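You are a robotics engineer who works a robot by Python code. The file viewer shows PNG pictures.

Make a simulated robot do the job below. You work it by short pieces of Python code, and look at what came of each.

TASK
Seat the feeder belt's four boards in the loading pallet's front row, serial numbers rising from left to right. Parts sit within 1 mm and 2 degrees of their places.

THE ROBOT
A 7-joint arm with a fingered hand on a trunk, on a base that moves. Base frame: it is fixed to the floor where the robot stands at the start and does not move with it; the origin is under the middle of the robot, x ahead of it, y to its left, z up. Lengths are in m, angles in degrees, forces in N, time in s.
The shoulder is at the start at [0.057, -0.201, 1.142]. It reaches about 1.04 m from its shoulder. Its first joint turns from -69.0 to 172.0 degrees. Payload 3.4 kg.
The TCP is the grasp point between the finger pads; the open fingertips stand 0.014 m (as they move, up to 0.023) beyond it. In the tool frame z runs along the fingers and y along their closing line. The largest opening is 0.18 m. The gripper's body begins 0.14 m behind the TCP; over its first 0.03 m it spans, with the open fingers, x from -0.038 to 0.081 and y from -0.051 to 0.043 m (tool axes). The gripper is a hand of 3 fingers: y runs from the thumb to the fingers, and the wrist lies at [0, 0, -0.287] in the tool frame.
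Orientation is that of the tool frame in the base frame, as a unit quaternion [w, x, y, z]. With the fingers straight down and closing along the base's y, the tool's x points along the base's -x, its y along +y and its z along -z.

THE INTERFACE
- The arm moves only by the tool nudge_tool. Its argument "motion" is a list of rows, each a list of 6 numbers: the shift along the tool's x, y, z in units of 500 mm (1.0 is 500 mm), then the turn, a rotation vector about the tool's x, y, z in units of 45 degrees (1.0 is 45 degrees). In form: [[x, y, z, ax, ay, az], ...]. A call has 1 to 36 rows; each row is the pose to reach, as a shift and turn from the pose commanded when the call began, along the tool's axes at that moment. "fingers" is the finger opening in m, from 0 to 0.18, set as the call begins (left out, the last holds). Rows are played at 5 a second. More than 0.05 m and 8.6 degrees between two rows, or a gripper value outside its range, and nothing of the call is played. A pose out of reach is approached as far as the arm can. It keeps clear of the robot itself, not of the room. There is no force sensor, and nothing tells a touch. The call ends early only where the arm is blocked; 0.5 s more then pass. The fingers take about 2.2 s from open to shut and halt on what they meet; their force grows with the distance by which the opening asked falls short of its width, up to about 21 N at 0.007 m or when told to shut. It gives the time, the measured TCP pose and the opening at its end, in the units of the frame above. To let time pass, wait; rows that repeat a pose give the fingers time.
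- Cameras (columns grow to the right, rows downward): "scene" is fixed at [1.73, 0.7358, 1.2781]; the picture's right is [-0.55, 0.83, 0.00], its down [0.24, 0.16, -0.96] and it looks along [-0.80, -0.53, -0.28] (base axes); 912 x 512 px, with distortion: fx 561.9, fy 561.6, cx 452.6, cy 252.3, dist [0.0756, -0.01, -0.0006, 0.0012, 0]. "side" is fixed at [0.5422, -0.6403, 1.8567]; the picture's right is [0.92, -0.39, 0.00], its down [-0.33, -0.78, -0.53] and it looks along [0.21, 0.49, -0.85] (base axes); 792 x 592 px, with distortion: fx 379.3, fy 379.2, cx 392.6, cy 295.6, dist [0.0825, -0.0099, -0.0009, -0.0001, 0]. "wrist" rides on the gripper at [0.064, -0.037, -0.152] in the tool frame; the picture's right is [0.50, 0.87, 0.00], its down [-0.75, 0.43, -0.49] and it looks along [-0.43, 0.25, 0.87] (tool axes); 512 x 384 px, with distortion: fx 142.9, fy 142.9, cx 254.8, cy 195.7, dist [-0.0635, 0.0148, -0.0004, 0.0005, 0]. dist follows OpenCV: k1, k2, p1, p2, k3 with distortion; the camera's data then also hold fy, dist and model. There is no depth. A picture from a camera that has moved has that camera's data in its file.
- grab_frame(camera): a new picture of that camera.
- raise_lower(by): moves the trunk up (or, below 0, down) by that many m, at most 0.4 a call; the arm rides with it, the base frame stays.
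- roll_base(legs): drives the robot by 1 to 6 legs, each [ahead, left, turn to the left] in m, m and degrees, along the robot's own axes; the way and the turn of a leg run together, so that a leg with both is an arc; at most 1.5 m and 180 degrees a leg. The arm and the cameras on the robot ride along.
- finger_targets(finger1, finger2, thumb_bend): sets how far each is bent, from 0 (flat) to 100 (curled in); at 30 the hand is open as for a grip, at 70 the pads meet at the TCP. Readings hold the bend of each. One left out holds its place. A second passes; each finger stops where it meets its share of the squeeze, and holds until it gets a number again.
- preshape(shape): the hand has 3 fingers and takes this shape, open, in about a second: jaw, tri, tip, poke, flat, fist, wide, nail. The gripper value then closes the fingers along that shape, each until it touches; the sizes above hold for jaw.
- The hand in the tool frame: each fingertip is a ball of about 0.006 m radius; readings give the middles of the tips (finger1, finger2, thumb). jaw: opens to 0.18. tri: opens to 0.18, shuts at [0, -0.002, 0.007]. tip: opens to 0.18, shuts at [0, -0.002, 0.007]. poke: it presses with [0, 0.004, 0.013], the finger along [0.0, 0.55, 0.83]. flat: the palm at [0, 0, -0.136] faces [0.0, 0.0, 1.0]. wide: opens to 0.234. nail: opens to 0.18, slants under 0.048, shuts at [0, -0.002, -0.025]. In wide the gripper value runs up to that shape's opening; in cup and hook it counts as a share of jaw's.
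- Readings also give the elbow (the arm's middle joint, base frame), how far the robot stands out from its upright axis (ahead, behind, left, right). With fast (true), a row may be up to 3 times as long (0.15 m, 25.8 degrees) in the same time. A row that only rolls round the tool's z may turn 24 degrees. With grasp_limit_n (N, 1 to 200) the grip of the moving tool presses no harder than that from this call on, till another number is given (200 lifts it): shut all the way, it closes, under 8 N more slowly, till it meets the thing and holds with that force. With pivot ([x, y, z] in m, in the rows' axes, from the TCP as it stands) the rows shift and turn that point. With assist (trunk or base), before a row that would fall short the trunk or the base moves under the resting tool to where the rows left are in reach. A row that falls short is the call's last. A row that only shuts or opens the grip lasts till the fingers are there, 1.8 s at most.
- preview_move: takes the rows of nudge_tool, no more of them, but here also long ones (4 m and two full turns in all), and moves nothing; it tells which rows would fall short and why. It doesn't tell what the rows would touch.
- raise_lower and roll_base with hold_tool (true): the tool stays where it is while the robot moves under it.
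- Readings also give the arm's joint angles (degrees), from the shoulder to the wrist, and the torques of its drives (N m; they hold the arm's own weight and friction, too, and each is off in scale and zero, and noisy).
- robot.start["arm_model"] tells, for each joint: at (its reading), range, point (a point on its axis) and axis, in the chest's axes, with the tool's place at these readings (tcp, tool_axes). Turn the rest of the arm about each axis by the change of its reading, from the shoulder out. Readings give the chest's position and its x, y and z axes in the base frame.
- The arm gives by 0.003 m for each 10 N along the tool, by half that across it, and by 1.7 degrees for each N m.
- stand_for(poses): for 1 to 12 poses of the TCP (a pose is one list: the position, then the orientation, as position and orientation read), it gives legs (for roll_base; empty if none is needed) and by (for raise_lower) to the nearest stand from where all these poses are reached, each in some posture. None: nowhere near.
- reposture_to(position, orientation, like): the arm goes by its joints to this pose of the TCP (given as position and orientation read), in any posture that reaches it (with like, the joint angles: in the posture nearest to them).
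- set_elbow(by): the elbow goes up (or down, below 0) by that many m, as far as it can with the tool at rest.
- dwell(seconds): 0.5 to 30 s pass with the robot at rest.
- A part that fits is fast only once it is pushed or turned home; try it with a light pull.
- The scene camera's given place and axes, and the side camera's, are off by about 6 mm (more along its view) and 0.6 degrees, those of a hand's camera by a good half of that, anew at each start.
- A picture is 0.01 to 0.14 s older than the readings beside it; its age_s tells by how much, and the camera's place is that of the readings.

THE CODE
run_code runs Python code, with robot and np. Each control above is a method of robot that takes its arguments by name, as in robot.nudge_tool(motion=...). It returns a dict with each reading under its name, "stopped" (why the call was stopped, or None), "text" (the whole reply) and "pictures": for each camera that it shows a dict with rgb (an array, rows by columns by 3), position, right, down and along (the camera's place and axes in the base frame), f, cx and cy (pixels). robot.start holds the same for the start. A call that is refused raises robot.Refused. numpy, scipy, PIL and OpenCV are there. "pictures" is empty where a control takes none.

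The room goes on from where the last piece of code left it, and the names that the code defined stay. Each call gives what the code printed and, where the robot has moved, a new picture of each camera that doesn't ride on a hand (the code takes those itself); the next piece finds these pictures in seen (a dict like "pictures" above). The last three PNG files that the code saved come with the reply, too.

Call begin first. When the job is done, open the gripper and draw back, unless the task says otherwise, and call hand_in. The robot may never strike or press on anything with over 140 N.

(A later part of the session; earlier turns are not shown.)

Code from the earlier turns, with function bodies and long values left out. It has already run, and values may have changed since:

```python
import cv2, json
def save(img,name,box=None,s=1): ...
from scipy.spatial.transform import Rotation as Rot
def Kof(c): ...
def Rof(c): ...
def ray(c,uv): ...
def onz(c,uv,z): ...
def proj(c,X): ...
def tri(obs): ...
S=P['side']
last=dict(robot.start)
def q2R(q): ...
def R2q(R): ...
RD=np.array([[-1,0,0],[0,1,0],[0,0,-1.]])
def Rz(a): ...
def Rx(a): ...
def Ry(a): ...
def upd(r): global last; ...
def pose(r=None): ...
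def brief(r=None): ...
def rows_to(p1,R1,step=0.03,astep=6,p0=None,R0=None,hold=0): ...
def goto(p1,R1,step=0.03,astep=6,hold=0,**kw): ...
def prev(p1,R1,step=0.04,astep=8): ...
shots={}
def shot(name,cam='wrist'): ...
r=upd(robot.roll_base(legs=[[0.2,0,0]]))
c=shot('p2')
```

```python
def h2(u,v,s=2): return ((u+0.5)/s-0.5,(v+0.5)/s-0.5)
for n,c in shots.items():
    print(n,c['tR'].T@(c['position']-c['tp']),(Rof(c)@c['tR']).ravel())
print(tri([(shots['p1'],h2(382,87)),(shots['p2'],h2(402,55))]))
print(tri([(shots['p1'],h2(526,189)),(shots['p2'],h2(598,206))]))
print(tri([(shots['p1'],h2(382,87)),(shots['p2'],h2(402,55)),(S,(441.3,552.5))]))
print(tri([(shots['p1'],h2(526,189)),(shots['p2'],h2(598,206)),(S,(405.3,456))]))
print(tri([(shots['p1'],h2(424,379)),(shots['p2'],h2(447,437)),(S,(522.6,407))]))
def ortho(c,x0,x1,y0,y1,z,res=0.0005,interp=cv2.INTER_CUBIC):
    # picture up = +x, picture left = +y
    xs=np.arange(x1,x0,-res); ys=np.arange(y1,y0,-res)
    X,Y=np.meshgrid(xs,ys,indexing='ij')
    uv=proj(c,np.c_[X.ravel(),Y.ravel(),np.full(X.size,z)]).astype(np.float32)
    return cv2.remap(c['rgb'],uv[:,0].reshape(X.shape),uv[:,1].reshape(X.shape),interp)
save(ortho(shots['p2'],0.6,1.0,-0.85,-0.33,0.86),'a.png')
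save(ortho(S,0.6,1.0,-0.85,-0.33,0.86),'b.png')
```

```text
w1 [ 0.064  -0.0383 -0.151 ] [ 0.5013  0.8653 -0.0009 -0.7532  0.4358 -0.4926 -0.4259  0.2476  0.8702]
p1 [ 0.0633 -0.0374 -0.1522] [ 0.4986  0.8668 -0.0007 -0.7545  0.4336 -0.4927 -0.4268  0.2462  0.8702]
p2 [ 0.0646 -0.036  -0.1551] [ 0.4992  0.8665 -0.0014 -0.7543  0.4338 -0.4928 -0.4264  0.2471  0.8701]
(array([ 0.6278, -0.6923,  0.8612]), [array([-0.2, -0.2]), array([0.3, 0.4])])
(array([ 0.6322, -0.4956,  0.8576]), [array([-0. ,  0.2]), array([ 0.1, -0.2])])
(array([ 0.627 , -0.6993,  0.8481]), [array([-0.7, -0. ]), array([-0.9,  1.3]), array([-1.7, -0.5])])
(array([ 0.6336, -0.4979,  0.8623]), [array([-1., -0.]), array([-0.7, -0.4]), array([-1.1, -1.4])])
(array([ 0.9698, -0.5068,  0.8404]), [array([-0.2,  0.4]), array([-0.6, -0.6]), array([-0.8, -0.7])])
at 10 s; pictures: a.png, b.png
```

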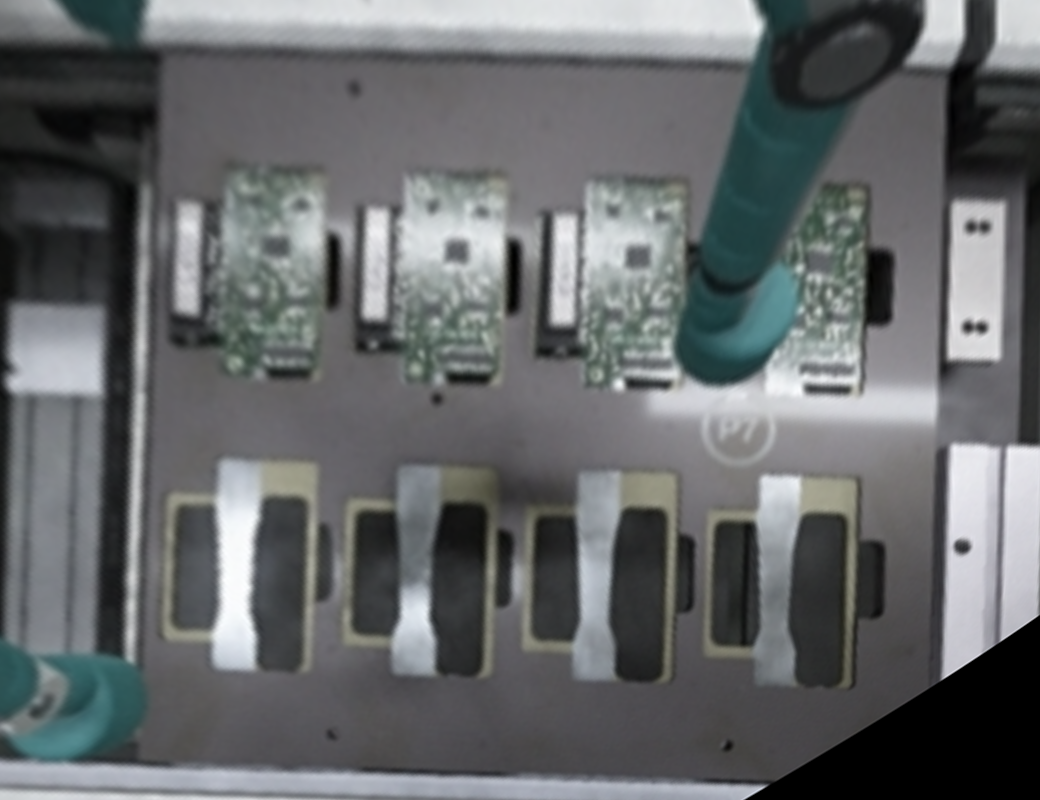

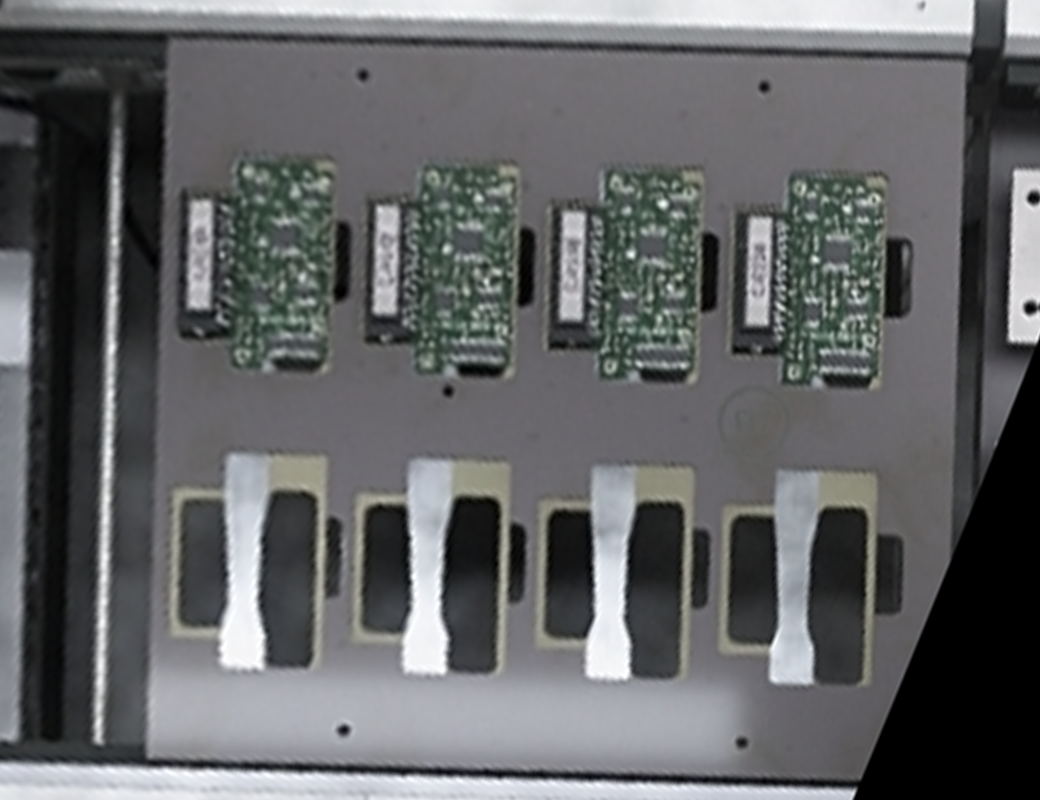

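```python
def fing(o,n=3,**kw):
    r=upd(robot.nudge_tool(motion=[[0,0,0,0,0,0]]*n,fingers=o,**kw)); return r
ims=[]
for sh in ('jaw','tip','nail'):
    upd(robot.preshape(shape=sh))
    for o in (0.06,0.04,0.02):
        r=fing(o,6)
        print(sh,o,r['opening'],r['bend'],r['fingertips'],r['position'])
    c=shot('f_'+sh); ims.append(c['rgb'][100:384,130:380])
    g=robot.grab_frame(camera='scene')['pictures']['scene']
save(np.hstack(ims),'a.png',None,2)
save(g['rgb'],'b.png',(200,80,320,210),6)
```

```text
jaw 0.06 0.0596 [57.0, 57.0, 57.0] [[0.0319, 0.0181, 0.0078], [-0.0317, 0.018, 0.0068], [-0.0004, -0.0375, 0.0066]] [0.7596, -0.5205, 1.019]
jaw 0.04 0.0399 [61.0, 61.0, 61.0] [[0.0232, 0.0132, 0.0072], [-0.0228, 0.0135, 0.0065], [-0.0009, -0.0263, 0.0073]] [0.7596, -0.5205, 1.019]
jaw 0.02 0.0199 [66.0, 66.0, 65.0] [[0.014, 0.0072, 0.0072], [-0.0134, 0.008, 0.007], [-0.0003, -0.0159, 0.007]] [0.7596, -0.5205, 1.019]
tip 0.06 0.0604 [57.0, 57.0, 57.0] [[0.0307, 0.0181, 0.0067], [-0.0309, 0.0178, 0.0062], [0.0003, -0.0367, 0.0066]] [0.7596, -0.5205, 1.019]
tip 0.04 0.0393 [61.0, 61.0, 61.0] [[0.0237, 0.0128, 0.007], [-0.0221, 0.0135, 0.0071], [0.0003, -0.026, 0.0068]] [0.7596, -0.5205, 1.019]
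tip 0.02 0.0211 [66.0, 66.0, 65.0] [[0.0139, 0.0082, 0.0074], [-0.014, 0.0081, 0.0066], [0.0006, -0.0153, 0.0068]] [0.7596, -0.5205, 1.019]
nail 0.06 0.0602 [58.0, 58.0, 48.0] [[0.0311, 0.018, -0.0096], [-0.0319, 0.0182, -0.0093], [0.0002, -0.0371, -0.0094]] [0.7596, -0.5205, 1.019]
nail 0.04 0.0404 [66.0, 66.0, 48.0] [[0.0236, 0.0123, -0.0249], [-0.0232, 0.0124, -0.0249], [-0.0007, -0.0264, -0.0246]] [0.7596, -0.5205, 1.019]
nail 0.02 0.0206 [71.0, 71.0, 48.0] [[0.0139, 0.0079, -0.0249], [-0.0136, 0.0072, -0.0252], [-0.0006, -0.015, -0.0247]] [0.7596, -0.5205, 1.019]
at 34 s; pictures: scene, side, a.png, b.png
```

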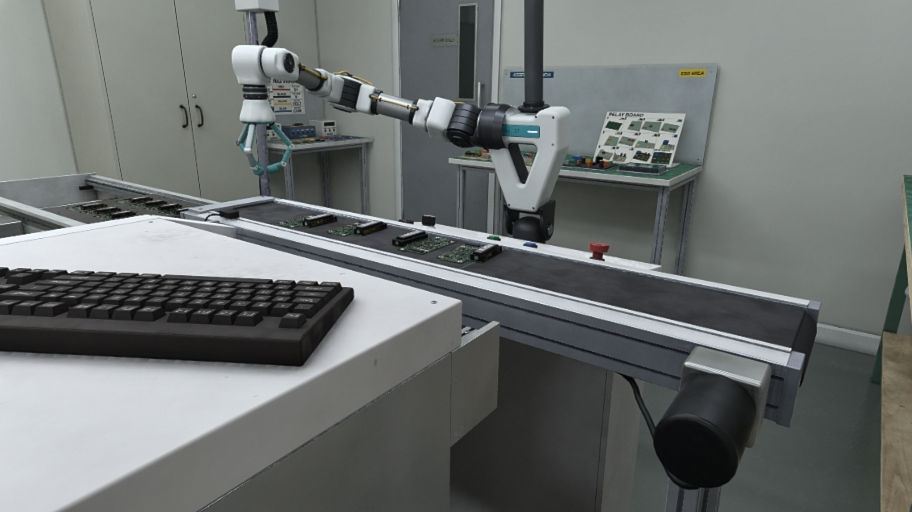

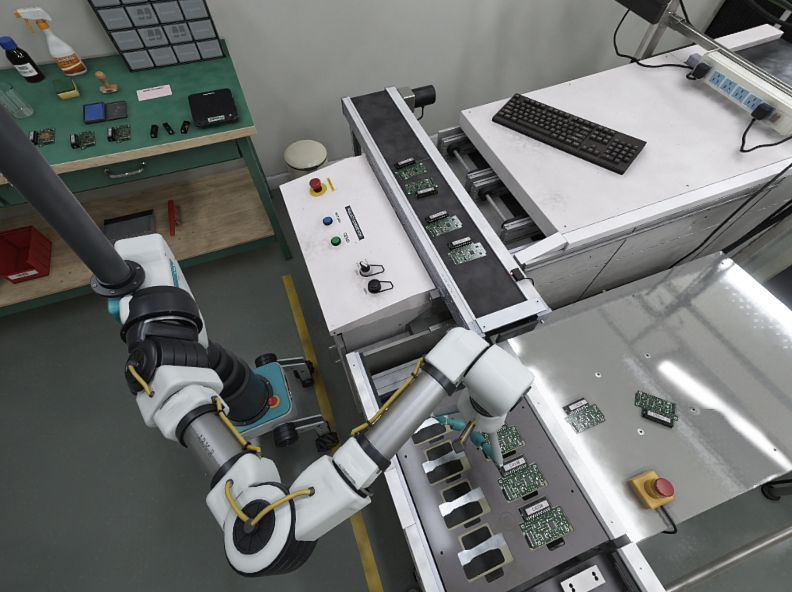

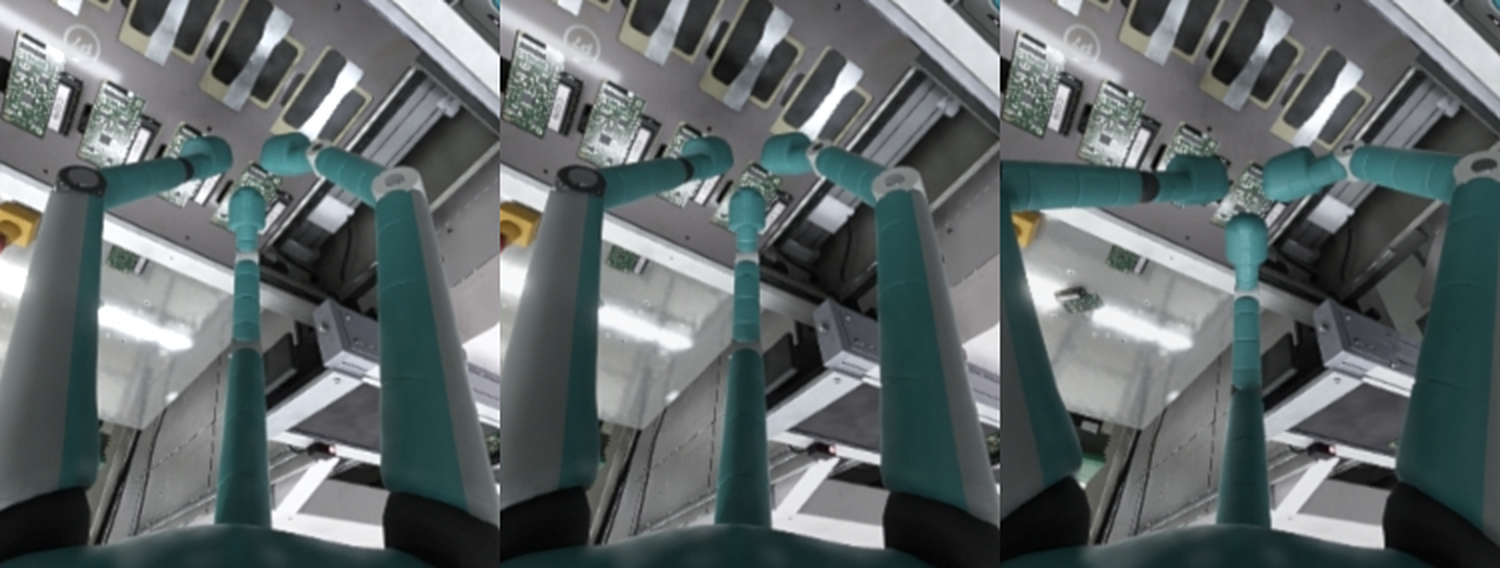

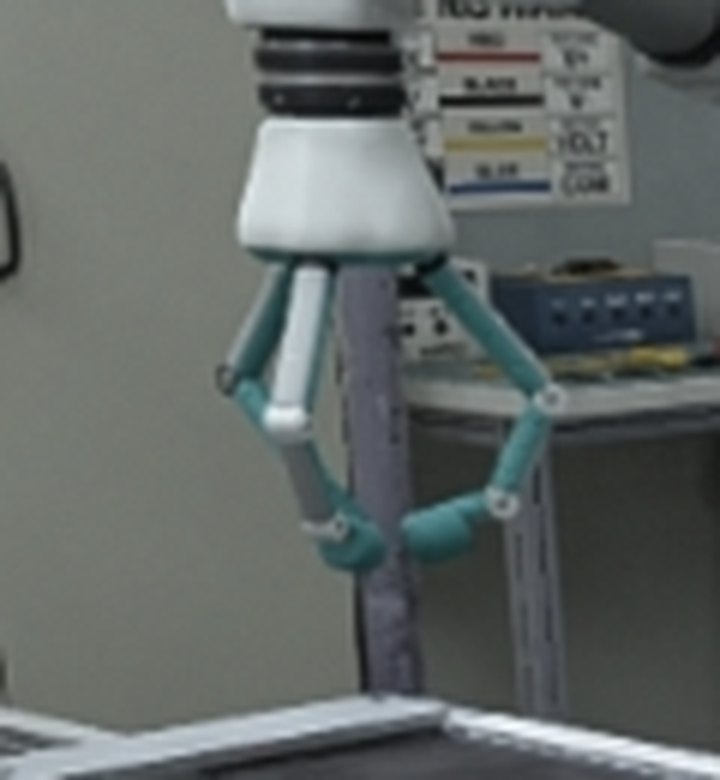

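```python
upd(robot.preshape(shape='jaw')); brief()
print('front rail',tri([(shots['p1'],h2(541,150)),(shots['p2'],h2(628,151))]))
print('front rail plate corner',tri([(shots['p1'],h2(455,61)),(shots['p2'],h2(516,13))]))
print('back rail',tri([(shots['p1'],h2(205,293)),(shots['p2'],h2(163,337))]))
print('stop block',tri([(shots['p1'],h2(260,119)),(shots['p2'],h2(228,104))]))
print('belt end',tri([(shots['p1'],h2(531,422)),(shots['p2'],h2(589,502))]))
print('belt end screw',tri([(shots['p1'],h2(529,470)),(shots['p2'],h2(598,581))]))
```

```text
t 35.2 p [ 0.7595 -0.5205  1.019 ] rot [0.   0.11 0.  ] open 0.1764 stop None elbow [0.3999, -0.5474, 1.2339] J [132.1, 68.7, -111.5, 91.4, 102.4, -101.5, -68.5]
front rail (array([ 0.5898, -0.5009,  0.8716]), [array([ 0. , -0.2]), array([-0. ,  0.3])])
front rail plate corner (array([ 0.5723, -0.6219,  0.8794]), [array([-0.1, -0.1]), array([0.1, 0.2])])
back rail (array([ 0.9762, -0.8516,  0.8766]), [array([-0.2, -0.1]), array([0.3, 0.1])])
stop block (array([ 0.729 , -0.831 ,  0.8355]), [array([0., 0.]), array([-0. , -0.1])])
belt end (array([ 0.8927, -0.3326,  0.9436]), [array([ 0., -0.]), array([-0.,  0.])])
belt end screw (array([ 0.9128, -0.3293,  1.0256]), [array([ 0., -0.]), array([-0.,  0.])])
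at 35 s; pictures: scene, side
```

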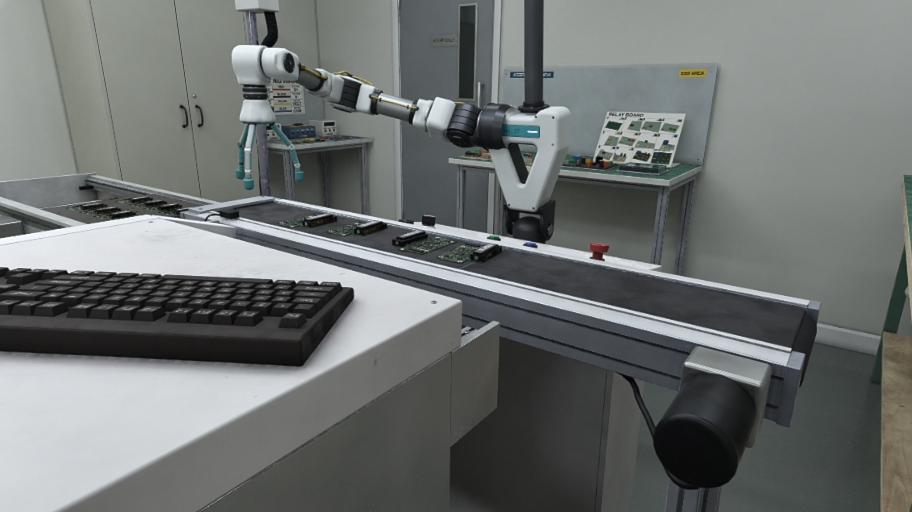

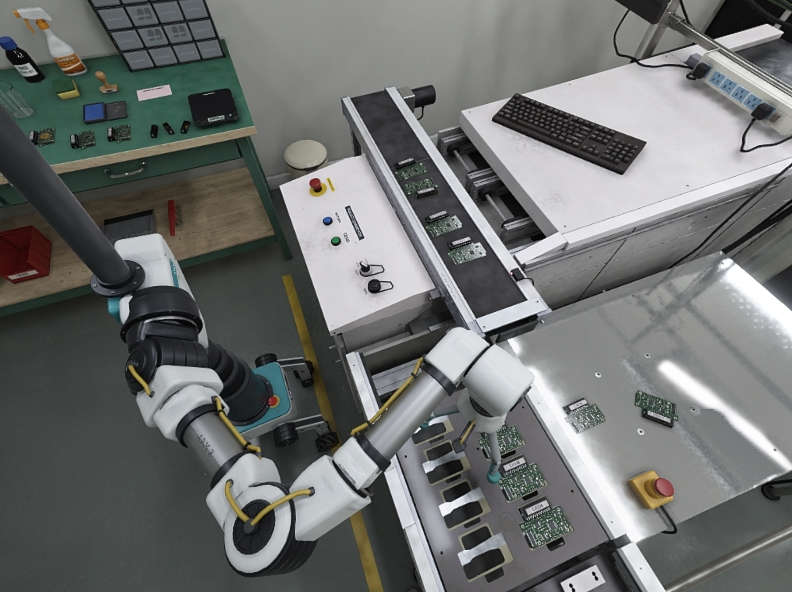

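```python
i=0
for x,ys in ((0.73,(-0.46,-0.54,-0.62,-0.70)),(0.86,(-0.70,-0.62,-0.54,-0.47))):
    for y in ys:
        goto([x,y,0.92],RD,hold=1); brief()
        c=shot('s%d'%i); i+=1
        if last['stopped']: raise SystemExit
save(shots['s1']['rgb'],'a.png',None,2)
save(shots['s6']['rgb'],'b.png',None,2)
save(ortho(shots['s6'],0.76,0.95,-0.68,-0.40,0.858,0.00025),'c.png')
```

```text
t 37.2 p [ 0.7307 -0.4603  0.9231] rot [ 0.23 -0.23 -0.  ] open 0.1799 stop None elbow [0.3745, -0.5649, 1.2009] J [127.0, 74.7, -115.3, 109.2, 98.2, -91.0, -57.1]
t 38.6 p [ 0.7306 -0.5388  0.919 ] rot [-0.23 -0.   -0.11] open 0.1799 stop None elbow [0.3597, -0.5679, 1.1889] J [125.0, 77.2, -113.6, 99.8, 96.1, -92.9, -68.4]
t 39.7 p [ 0.7308 -0.6209  0.9185] rot [-0.   -0.11  0.11] open 0.1799 stop None elbow [0.3601, -0.5708, 1.1916] J [122.4, 77.2, -112.5, 86.9, 95.0, -93.0, -81.3]
t 41.6 p [ 0.7275 -0.7009  0.9198] rot [ 0.11 -0.11  0.11] open 0.1799 stop None elbow [0.3796, -0.5619, 1.1947] J [119.0, 74.3, -111.5, 70.4, 95.2, -92.3, -95.0]
t 44.3 p [ 0.8227 -0.7012  0.9215] rot [ 0.34  0.23 -0.11] open 0.1799 stop None elbow [0.5362, -0.46, 1.1943] J [104.1, 46.7, -101.1, 22.7, 96.9, -93.0, -114.3]
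t 45.7 p [ 0.8576 -0.6159  0.9186] rot [-0.11 -0.   -0.11] open 0.1799 stop None elbow [0.5024, -0.4907, 1.2034] J [111.3, 53.2, -108.4, 51.6, 100.4, -90.1, -93.0]
t 46.9 p [ 0.8595 -0.5413  0.9198] rot [-0.23 -0.11 -0.11] open 0.1799 stop None elbow [0.4892, -0.5014, 1.2097] J [113.8, 55.8, -108.9, 68.0, 100.0, -89.2, -79.5]
t 48.2 p [ 0.8591 -0.4698  0.9213] rot [-0.23 -0.   -0.11] open 0.1799 stop None elbow [0.4868, -0.4998, 1.21] J [113.6, 55.7, -106.9, 78.7, 99.3, -89.2, -68.4]
at 48 s; pictures: scene, side, a.png, b.png, c.png
```

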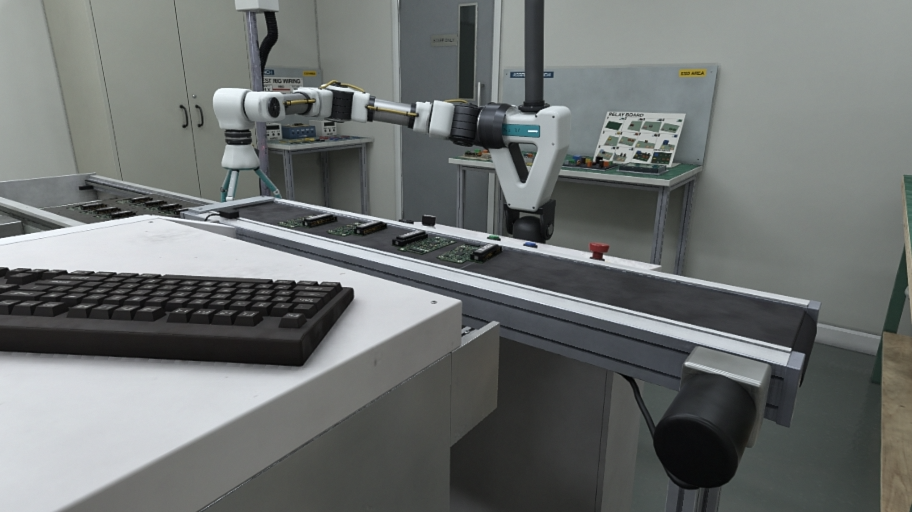

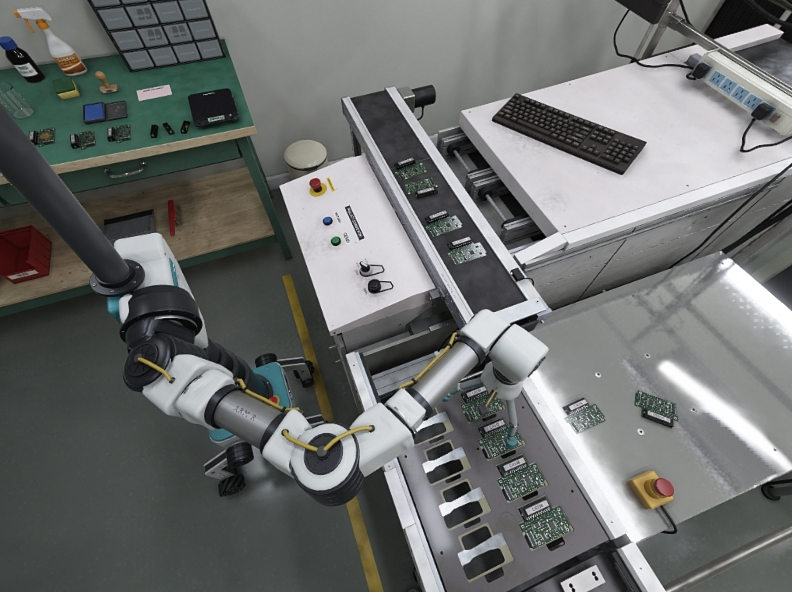

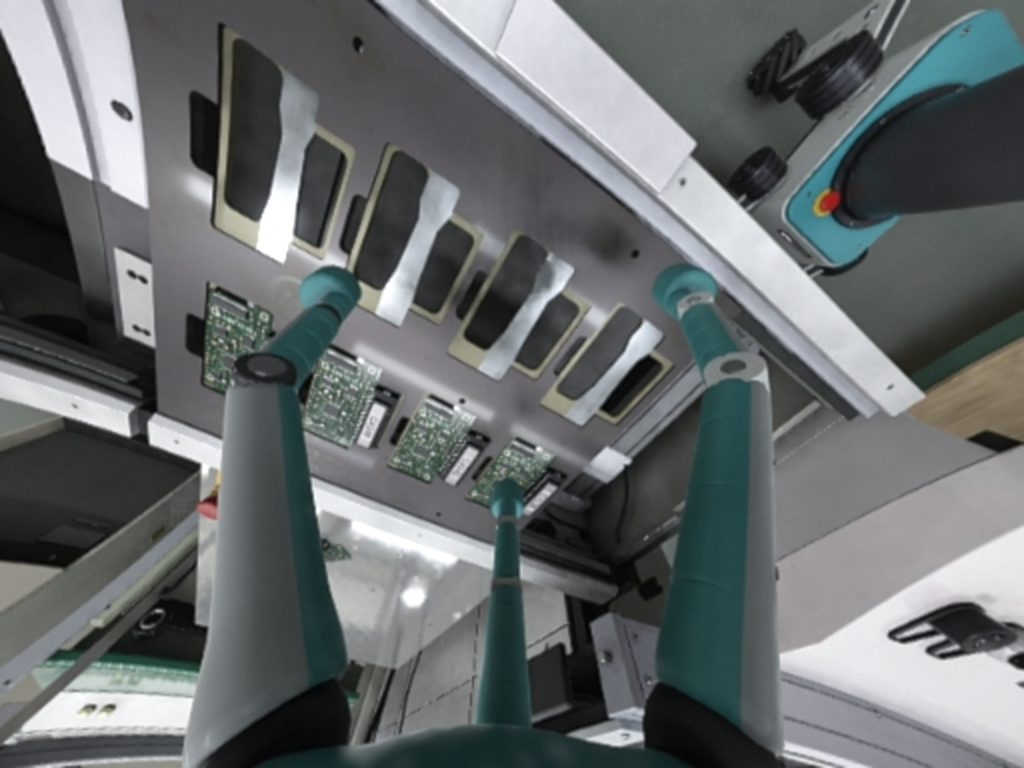

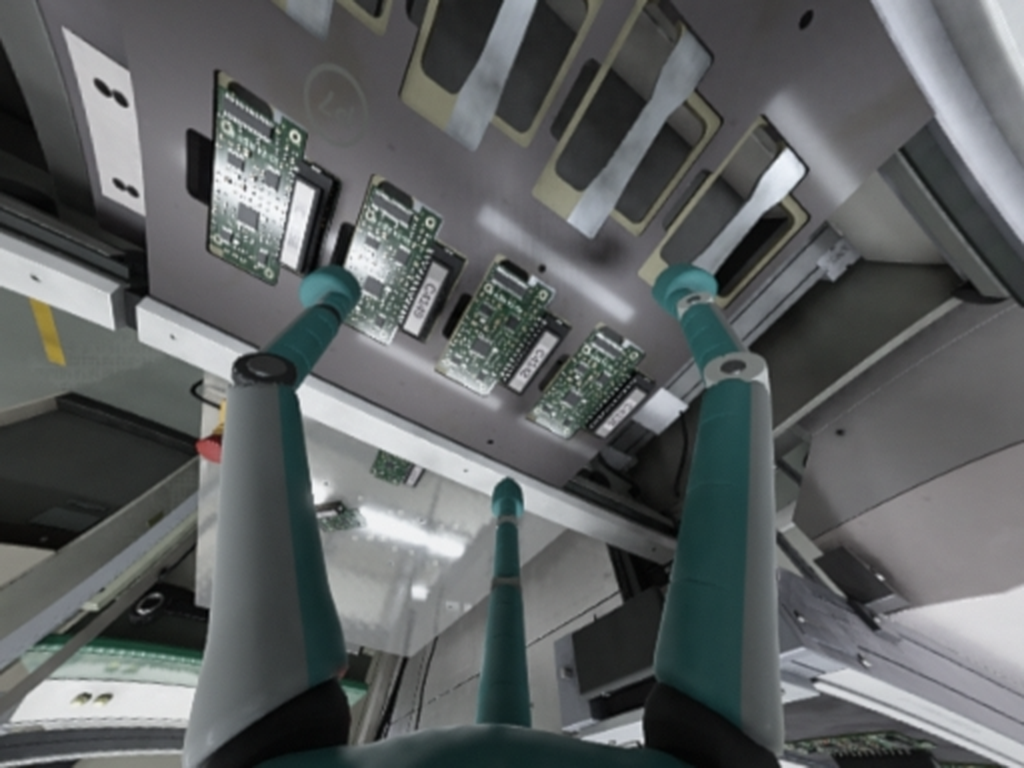

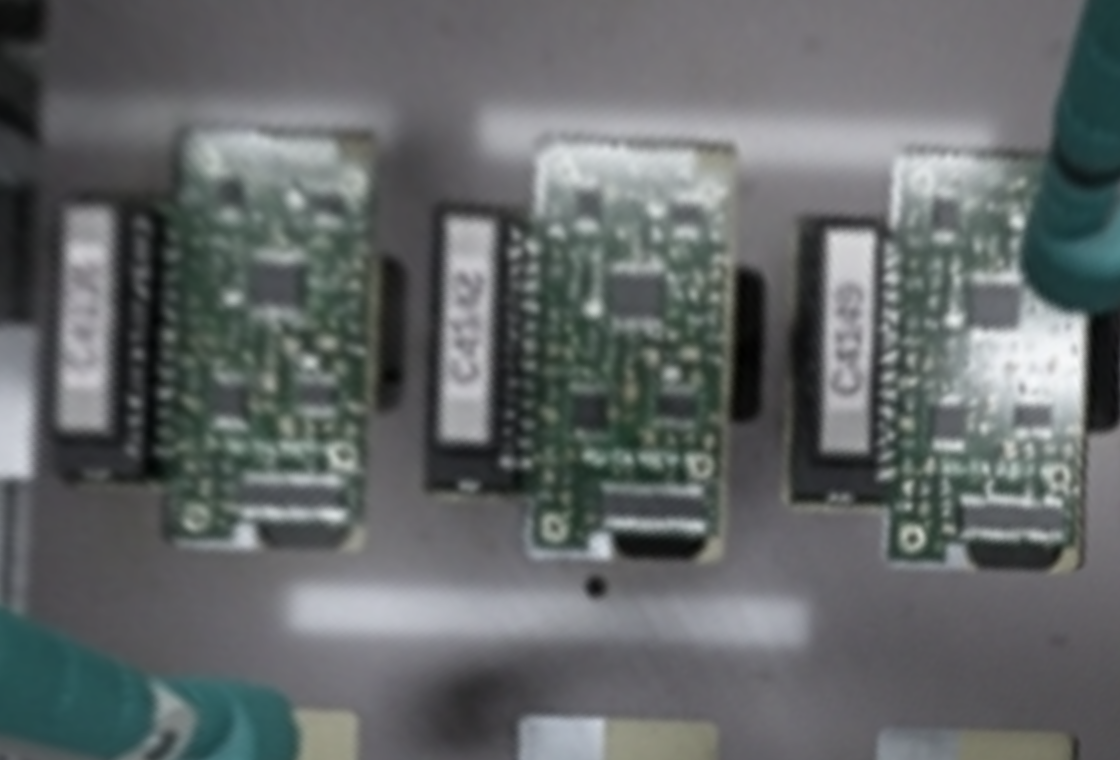

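```python
goto([0.80,-0.47,1.15],RD); brief()
goto([0.80,-0.25,1.15],RD); brief()
r=upd(robot.roll_base(legs=[[0.05,0.33,0]])); print(r['text'])
prev([0.98,0.30,1.08],RD); prev([0.98,-0.08,1.08],RD)
```

```text
t 50.3 p [ 0.8026 -0.4691  1.1477] rot [0.46 0.11 0.46] open 0.1799 stop None elbow [0.4581, -0.4909, 1.3066] J [136.2, 53.3, -106.6, 74.4, 108.4, -111.0, -69.4]
t 52.6 p [ 0.7979 -0.2526  1.1519] rot [0.11 0.   0.  ] open 0.1799 stop None elbow [0.4963, -0.4366, 1.3368] J [135.9, 42.0, -102.9, 89.6, 118.7, -104.3, -42.1]
t: 55.6
position: [0.8481, 0.0594, 1.1496]
orientation: [0.001, 0.002, 1.0, -0.002]
opening: 0.1799
shape: jaw
bend: [30.0, 30.0, 29.0]
fingertips: [[0.0831, 0.048, 0.0076], [-0.0841, 0.0479, 0.0087], [-0.0005, -0.0957, 0.0078]]
joint angles: [136.0, 42.4, -103.0, 89.9, 118.3, -104.4, -42.4]
joint torques: [16.03, -10.03, 13.5, -4.52, -0.53, 0.02, -0.11]
elbow: [0.5414, -0.116, 1.3383]
trunk travel left (down, up): [-0.258, 0.284]
robot x, y, heading: [0.2495, 0.3236, -0.4]
stands out: [0.692, 0.289, 0.269, 0.528]
chest position: [0.2883, 0.3129, 1.1527]
chest axes: [[0.9931, -0.004, -0.1174], [0.005, 1.0, 0.0084], [0.1174, -0.0089, 0.993]]
every row is in reach
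fingertips at the last pose, as now bent (base frame): [[0.897, 0.354, 1.072], [1.064, 0.354, 1.072], [0.979, 0.21, 1.072]]
every row is in reach
fingertips at the last pose, as now bent (base frame): [[0.896, -0.026, 1.073], [1.063, -0.026, 1.074], [0.979, -0.17, 1.074]]
at 56 s; pictures: scene, side
```

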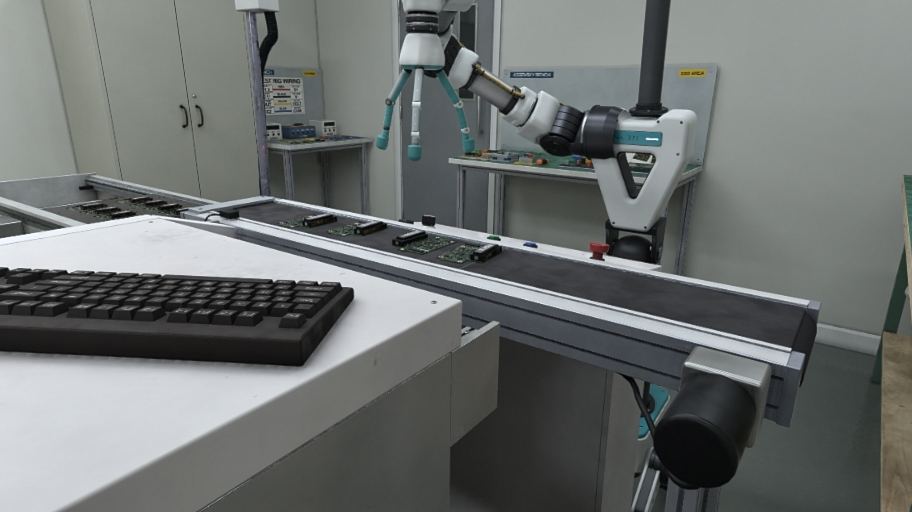

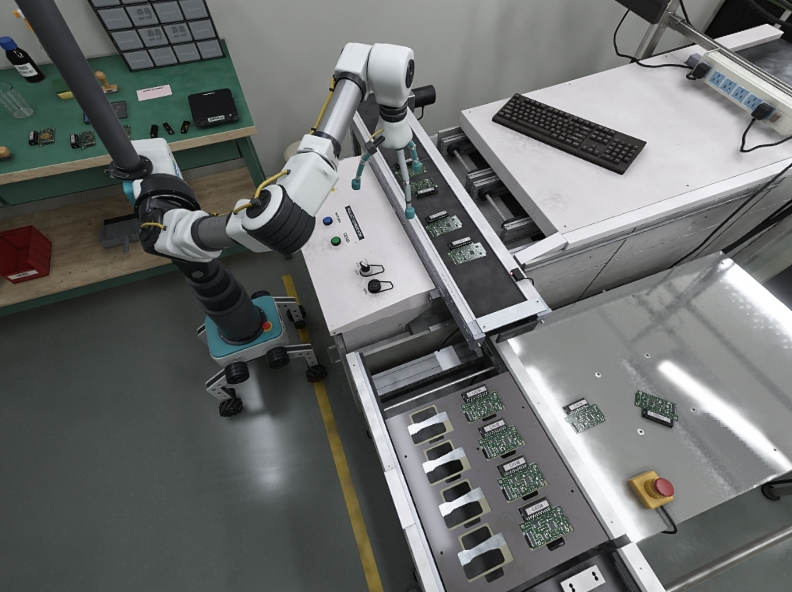

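```python
goto([0.96,0.06,1.13],RD); brief()
for i,y in enumerate((-0.06,0.05,0.16,0.29)):
    goto([0.98,y,1.085],RD,hold=2); brief()
    c=shot('b%d'%i)
save(shots['b0']['rgb'],'a.png',None,2)
save(shots['b2']['rgb'],'b.png',None,2)
save(np.vstack([ortho(shots['b%d'%i],0.90,1.07,-0.17,0.37,1.012,0.0005) for i in range(4)]),'c.png')
```

```text
t 57.8 p [0.9593 0.0722 1.133 ] rot [-0.57 -0.   -0.23] open 0.1799 stop None elbow [0.617, -0.0249, 1.3219] J [126.4, 27.1, -102.4, 59.8, 111.5, -104.8, -57.5]
t 60.3 p [ 0.9787 -0.0668  1.0836] rot [ 0.46 -0.23 -0.  ] open 0.1799 stop None elbow [0.6124, -0.0577, 1.287] J [120.4, 32.2, -103.5, 48.3, 105.5, -102.8, -74.8]
t 62.2 p [0.9813 0.0529 1.0847] rot [0.11 0.34 0.11] open 0.1799 stop None elbow [0.6228, -0.0274, 1.3] J [121.8, 27.1, -103.9, 57.6, 110.0, -100.7, -60.7]
t 63.7 p [0.9784 0.1546 1.0836] rot [-0.34  0.11 -0.  ] open 0.1799 stop None elbow [0.6431, 0.0171, 1.3038] J [121.4, 20.0, -101.8, 59.7, 111.3, -99.5, -51.3]
t 65.7 p [0.9804 0.2937 1.0861] rot [ 0.34 -0.11  0.11] open 0.1799 stop None elbow [0.6593, 0.1211, 1.3029] J [120.7, 4.0, -99.9, 48.4, 113.0, -99.7, -46.0]
at 66 s; pictures: scene, side, a.png, b.png, c.png
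```

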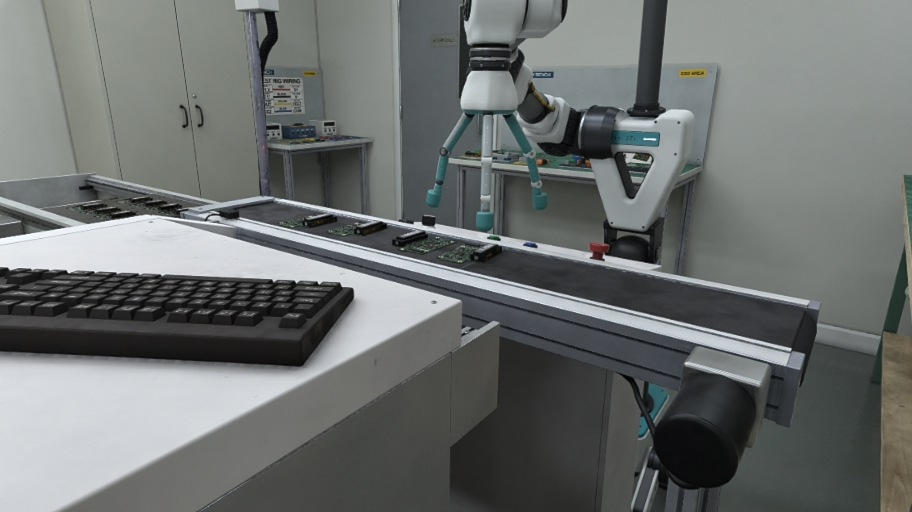

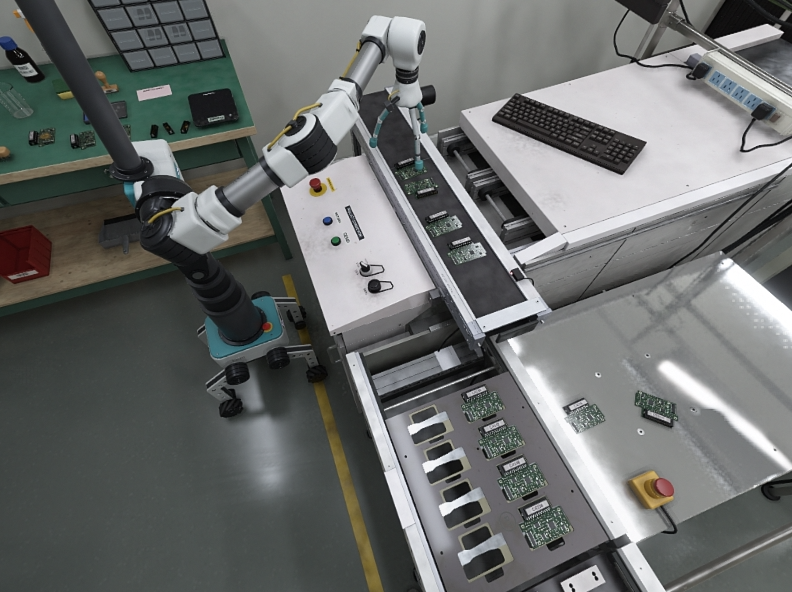

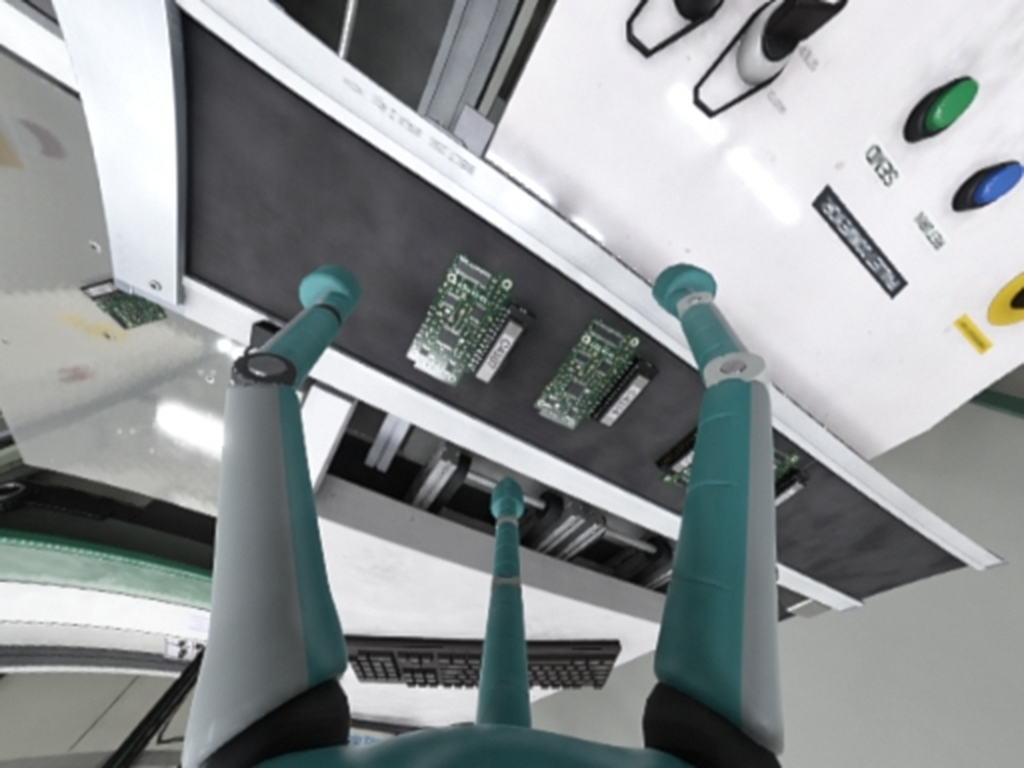

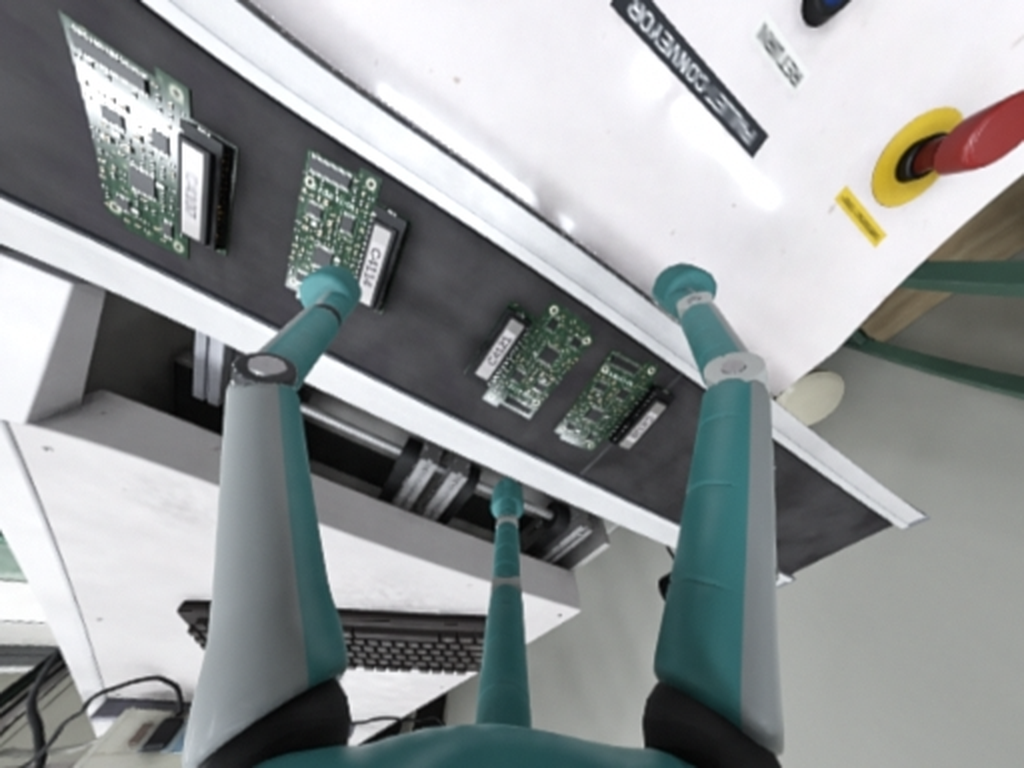

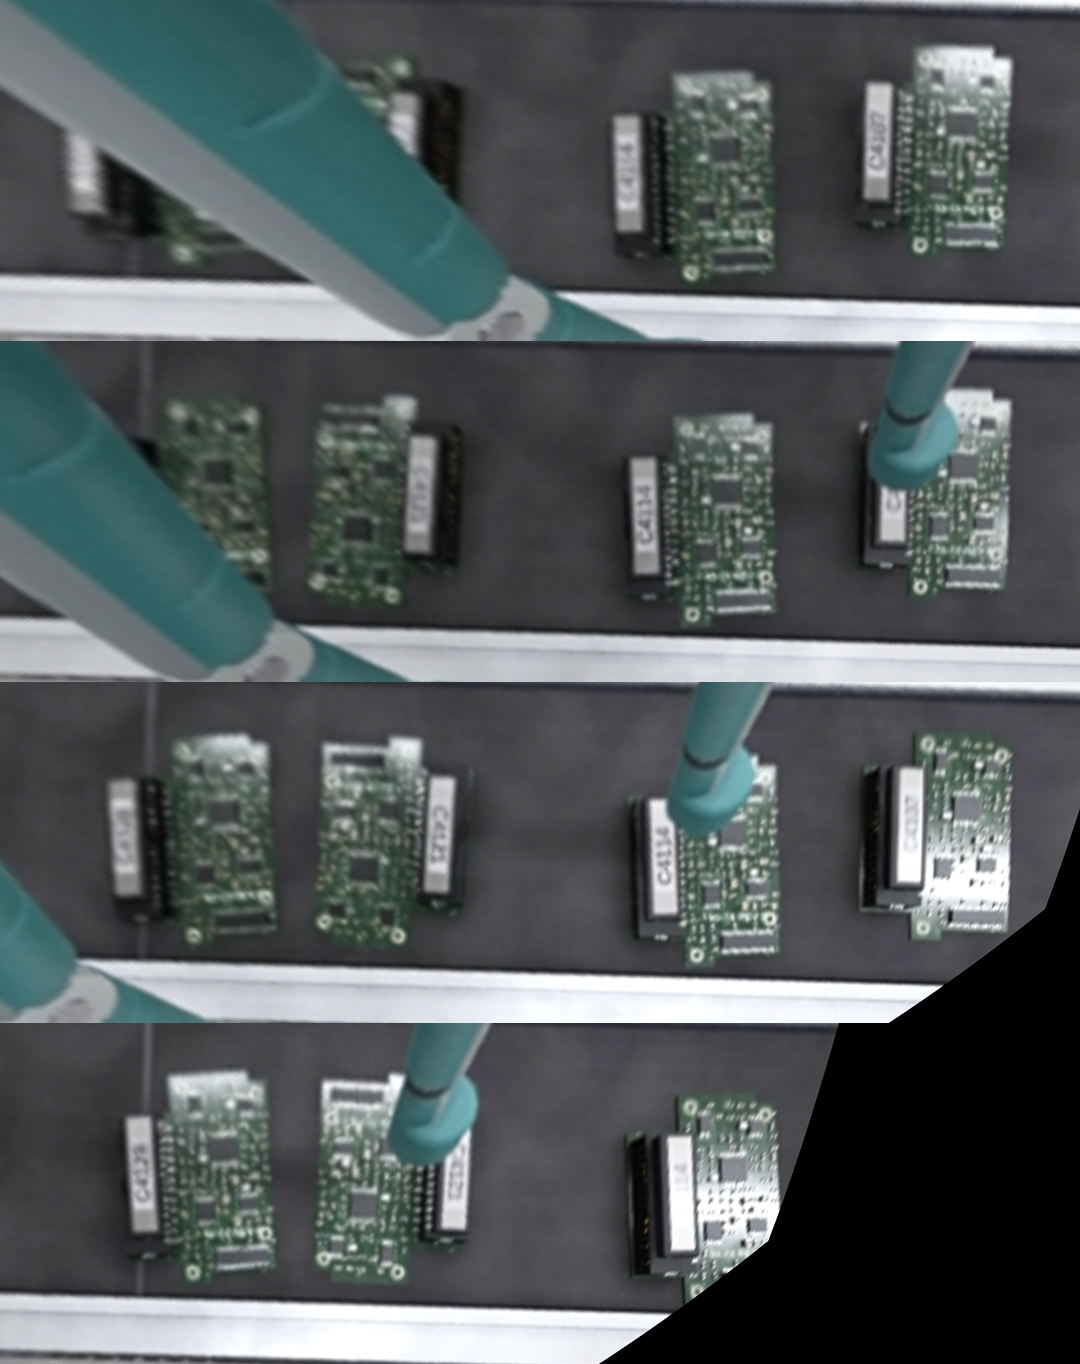

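```python
for k in range(3):
    upd(robot.dwell(seconds=0.7)); print(last['t'],last['position'],last['orientation'],last['chest position'],last['robot x, y, heading'])
def rel(d,rv=(0,0,0),n=1,**kw):
    p,R=pose(); dt=R.T@np.array(d,float); r=R.T@np.array(rv,float)
    rows=[[float(x) for x in np.r_[dt*k/n/0.5,r*k/n/45]] for k in range(1,n+1)]
    return upd(robot.nudge_tool(motion=rows,**kw))
rel([0,-0.1,0],n=4); print(last['t'],last['position'],last['orientation'],last['chest position'])
for k in range(5):
    upd(robot.dwell(seconds=0.5)); print(last['t'],last['position'],last['orientation'],last['chest position'])
c=shot('b4')
sc=robot.grab_frame(camera='scene')['pictures']['scene']
save(sc['rgb'],'a.png',(375,140,565,275),6)
save(shots['b2']['rgb'],'b.png',(20,0,220,170),6)
save(shots['b3']['rgb'],'c.png',(0,0,300,220),4)
```

```text
66.4 [0.9806, 0.294, 1.086] [0.001, -0.001, 1.0, 0.003] [0.2898, 0.3188, 1.1512] [0.2482, 0.3222, -0.5]
67.1 [0.9806, 0.2939, 1.086] [0.001, -0.001, 1.0, 0.002] [0.2898, 0.3189, 1.1512] [0.2482, 0.3222, -0.5]
67.8 [0.9806, 0.2938, 1.086] [0.001, -0.001, 1.0, 0.003] [0.2898, 0.3189, 1.1512] [0.2482, 0.3221, -0.5]
69.1 [0.9827, 0.1932, 1.0852] [0.001, -0.001, 1.0, 0.003] [0.2894, 0.3176, 1.1518]
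69.6 [0.9828, 0.1934, 1.0853] [0.001, -0.001, 1.0, 0.002] [0.2901, 0.3191, 1.1508]
70.1 [0.9828, 0.1932, 1.0853] [0.001, -0.001, 1.0, 0.003] [0.29, 0.3191, 1.1508]
70.6 [0.9827, 0.1931, 1.0853] [0.001, -0.001, 1.0, 0.003] [0.29, 0.319, 1.1508]
71.1 [0.9827, 0.1932, 1.0853] [0.001, -0.001, 1.0, 0.003] [0.29, 0.3189, 1.1508]
71.6 [0.9827, 0.1932, 1.0853] [0.001, -0.001, 1.0, 0.003] [0.29, 0.3189, 1.1508]
at 72 s; pictures: scene, side, a.png, b.png, c.png
```

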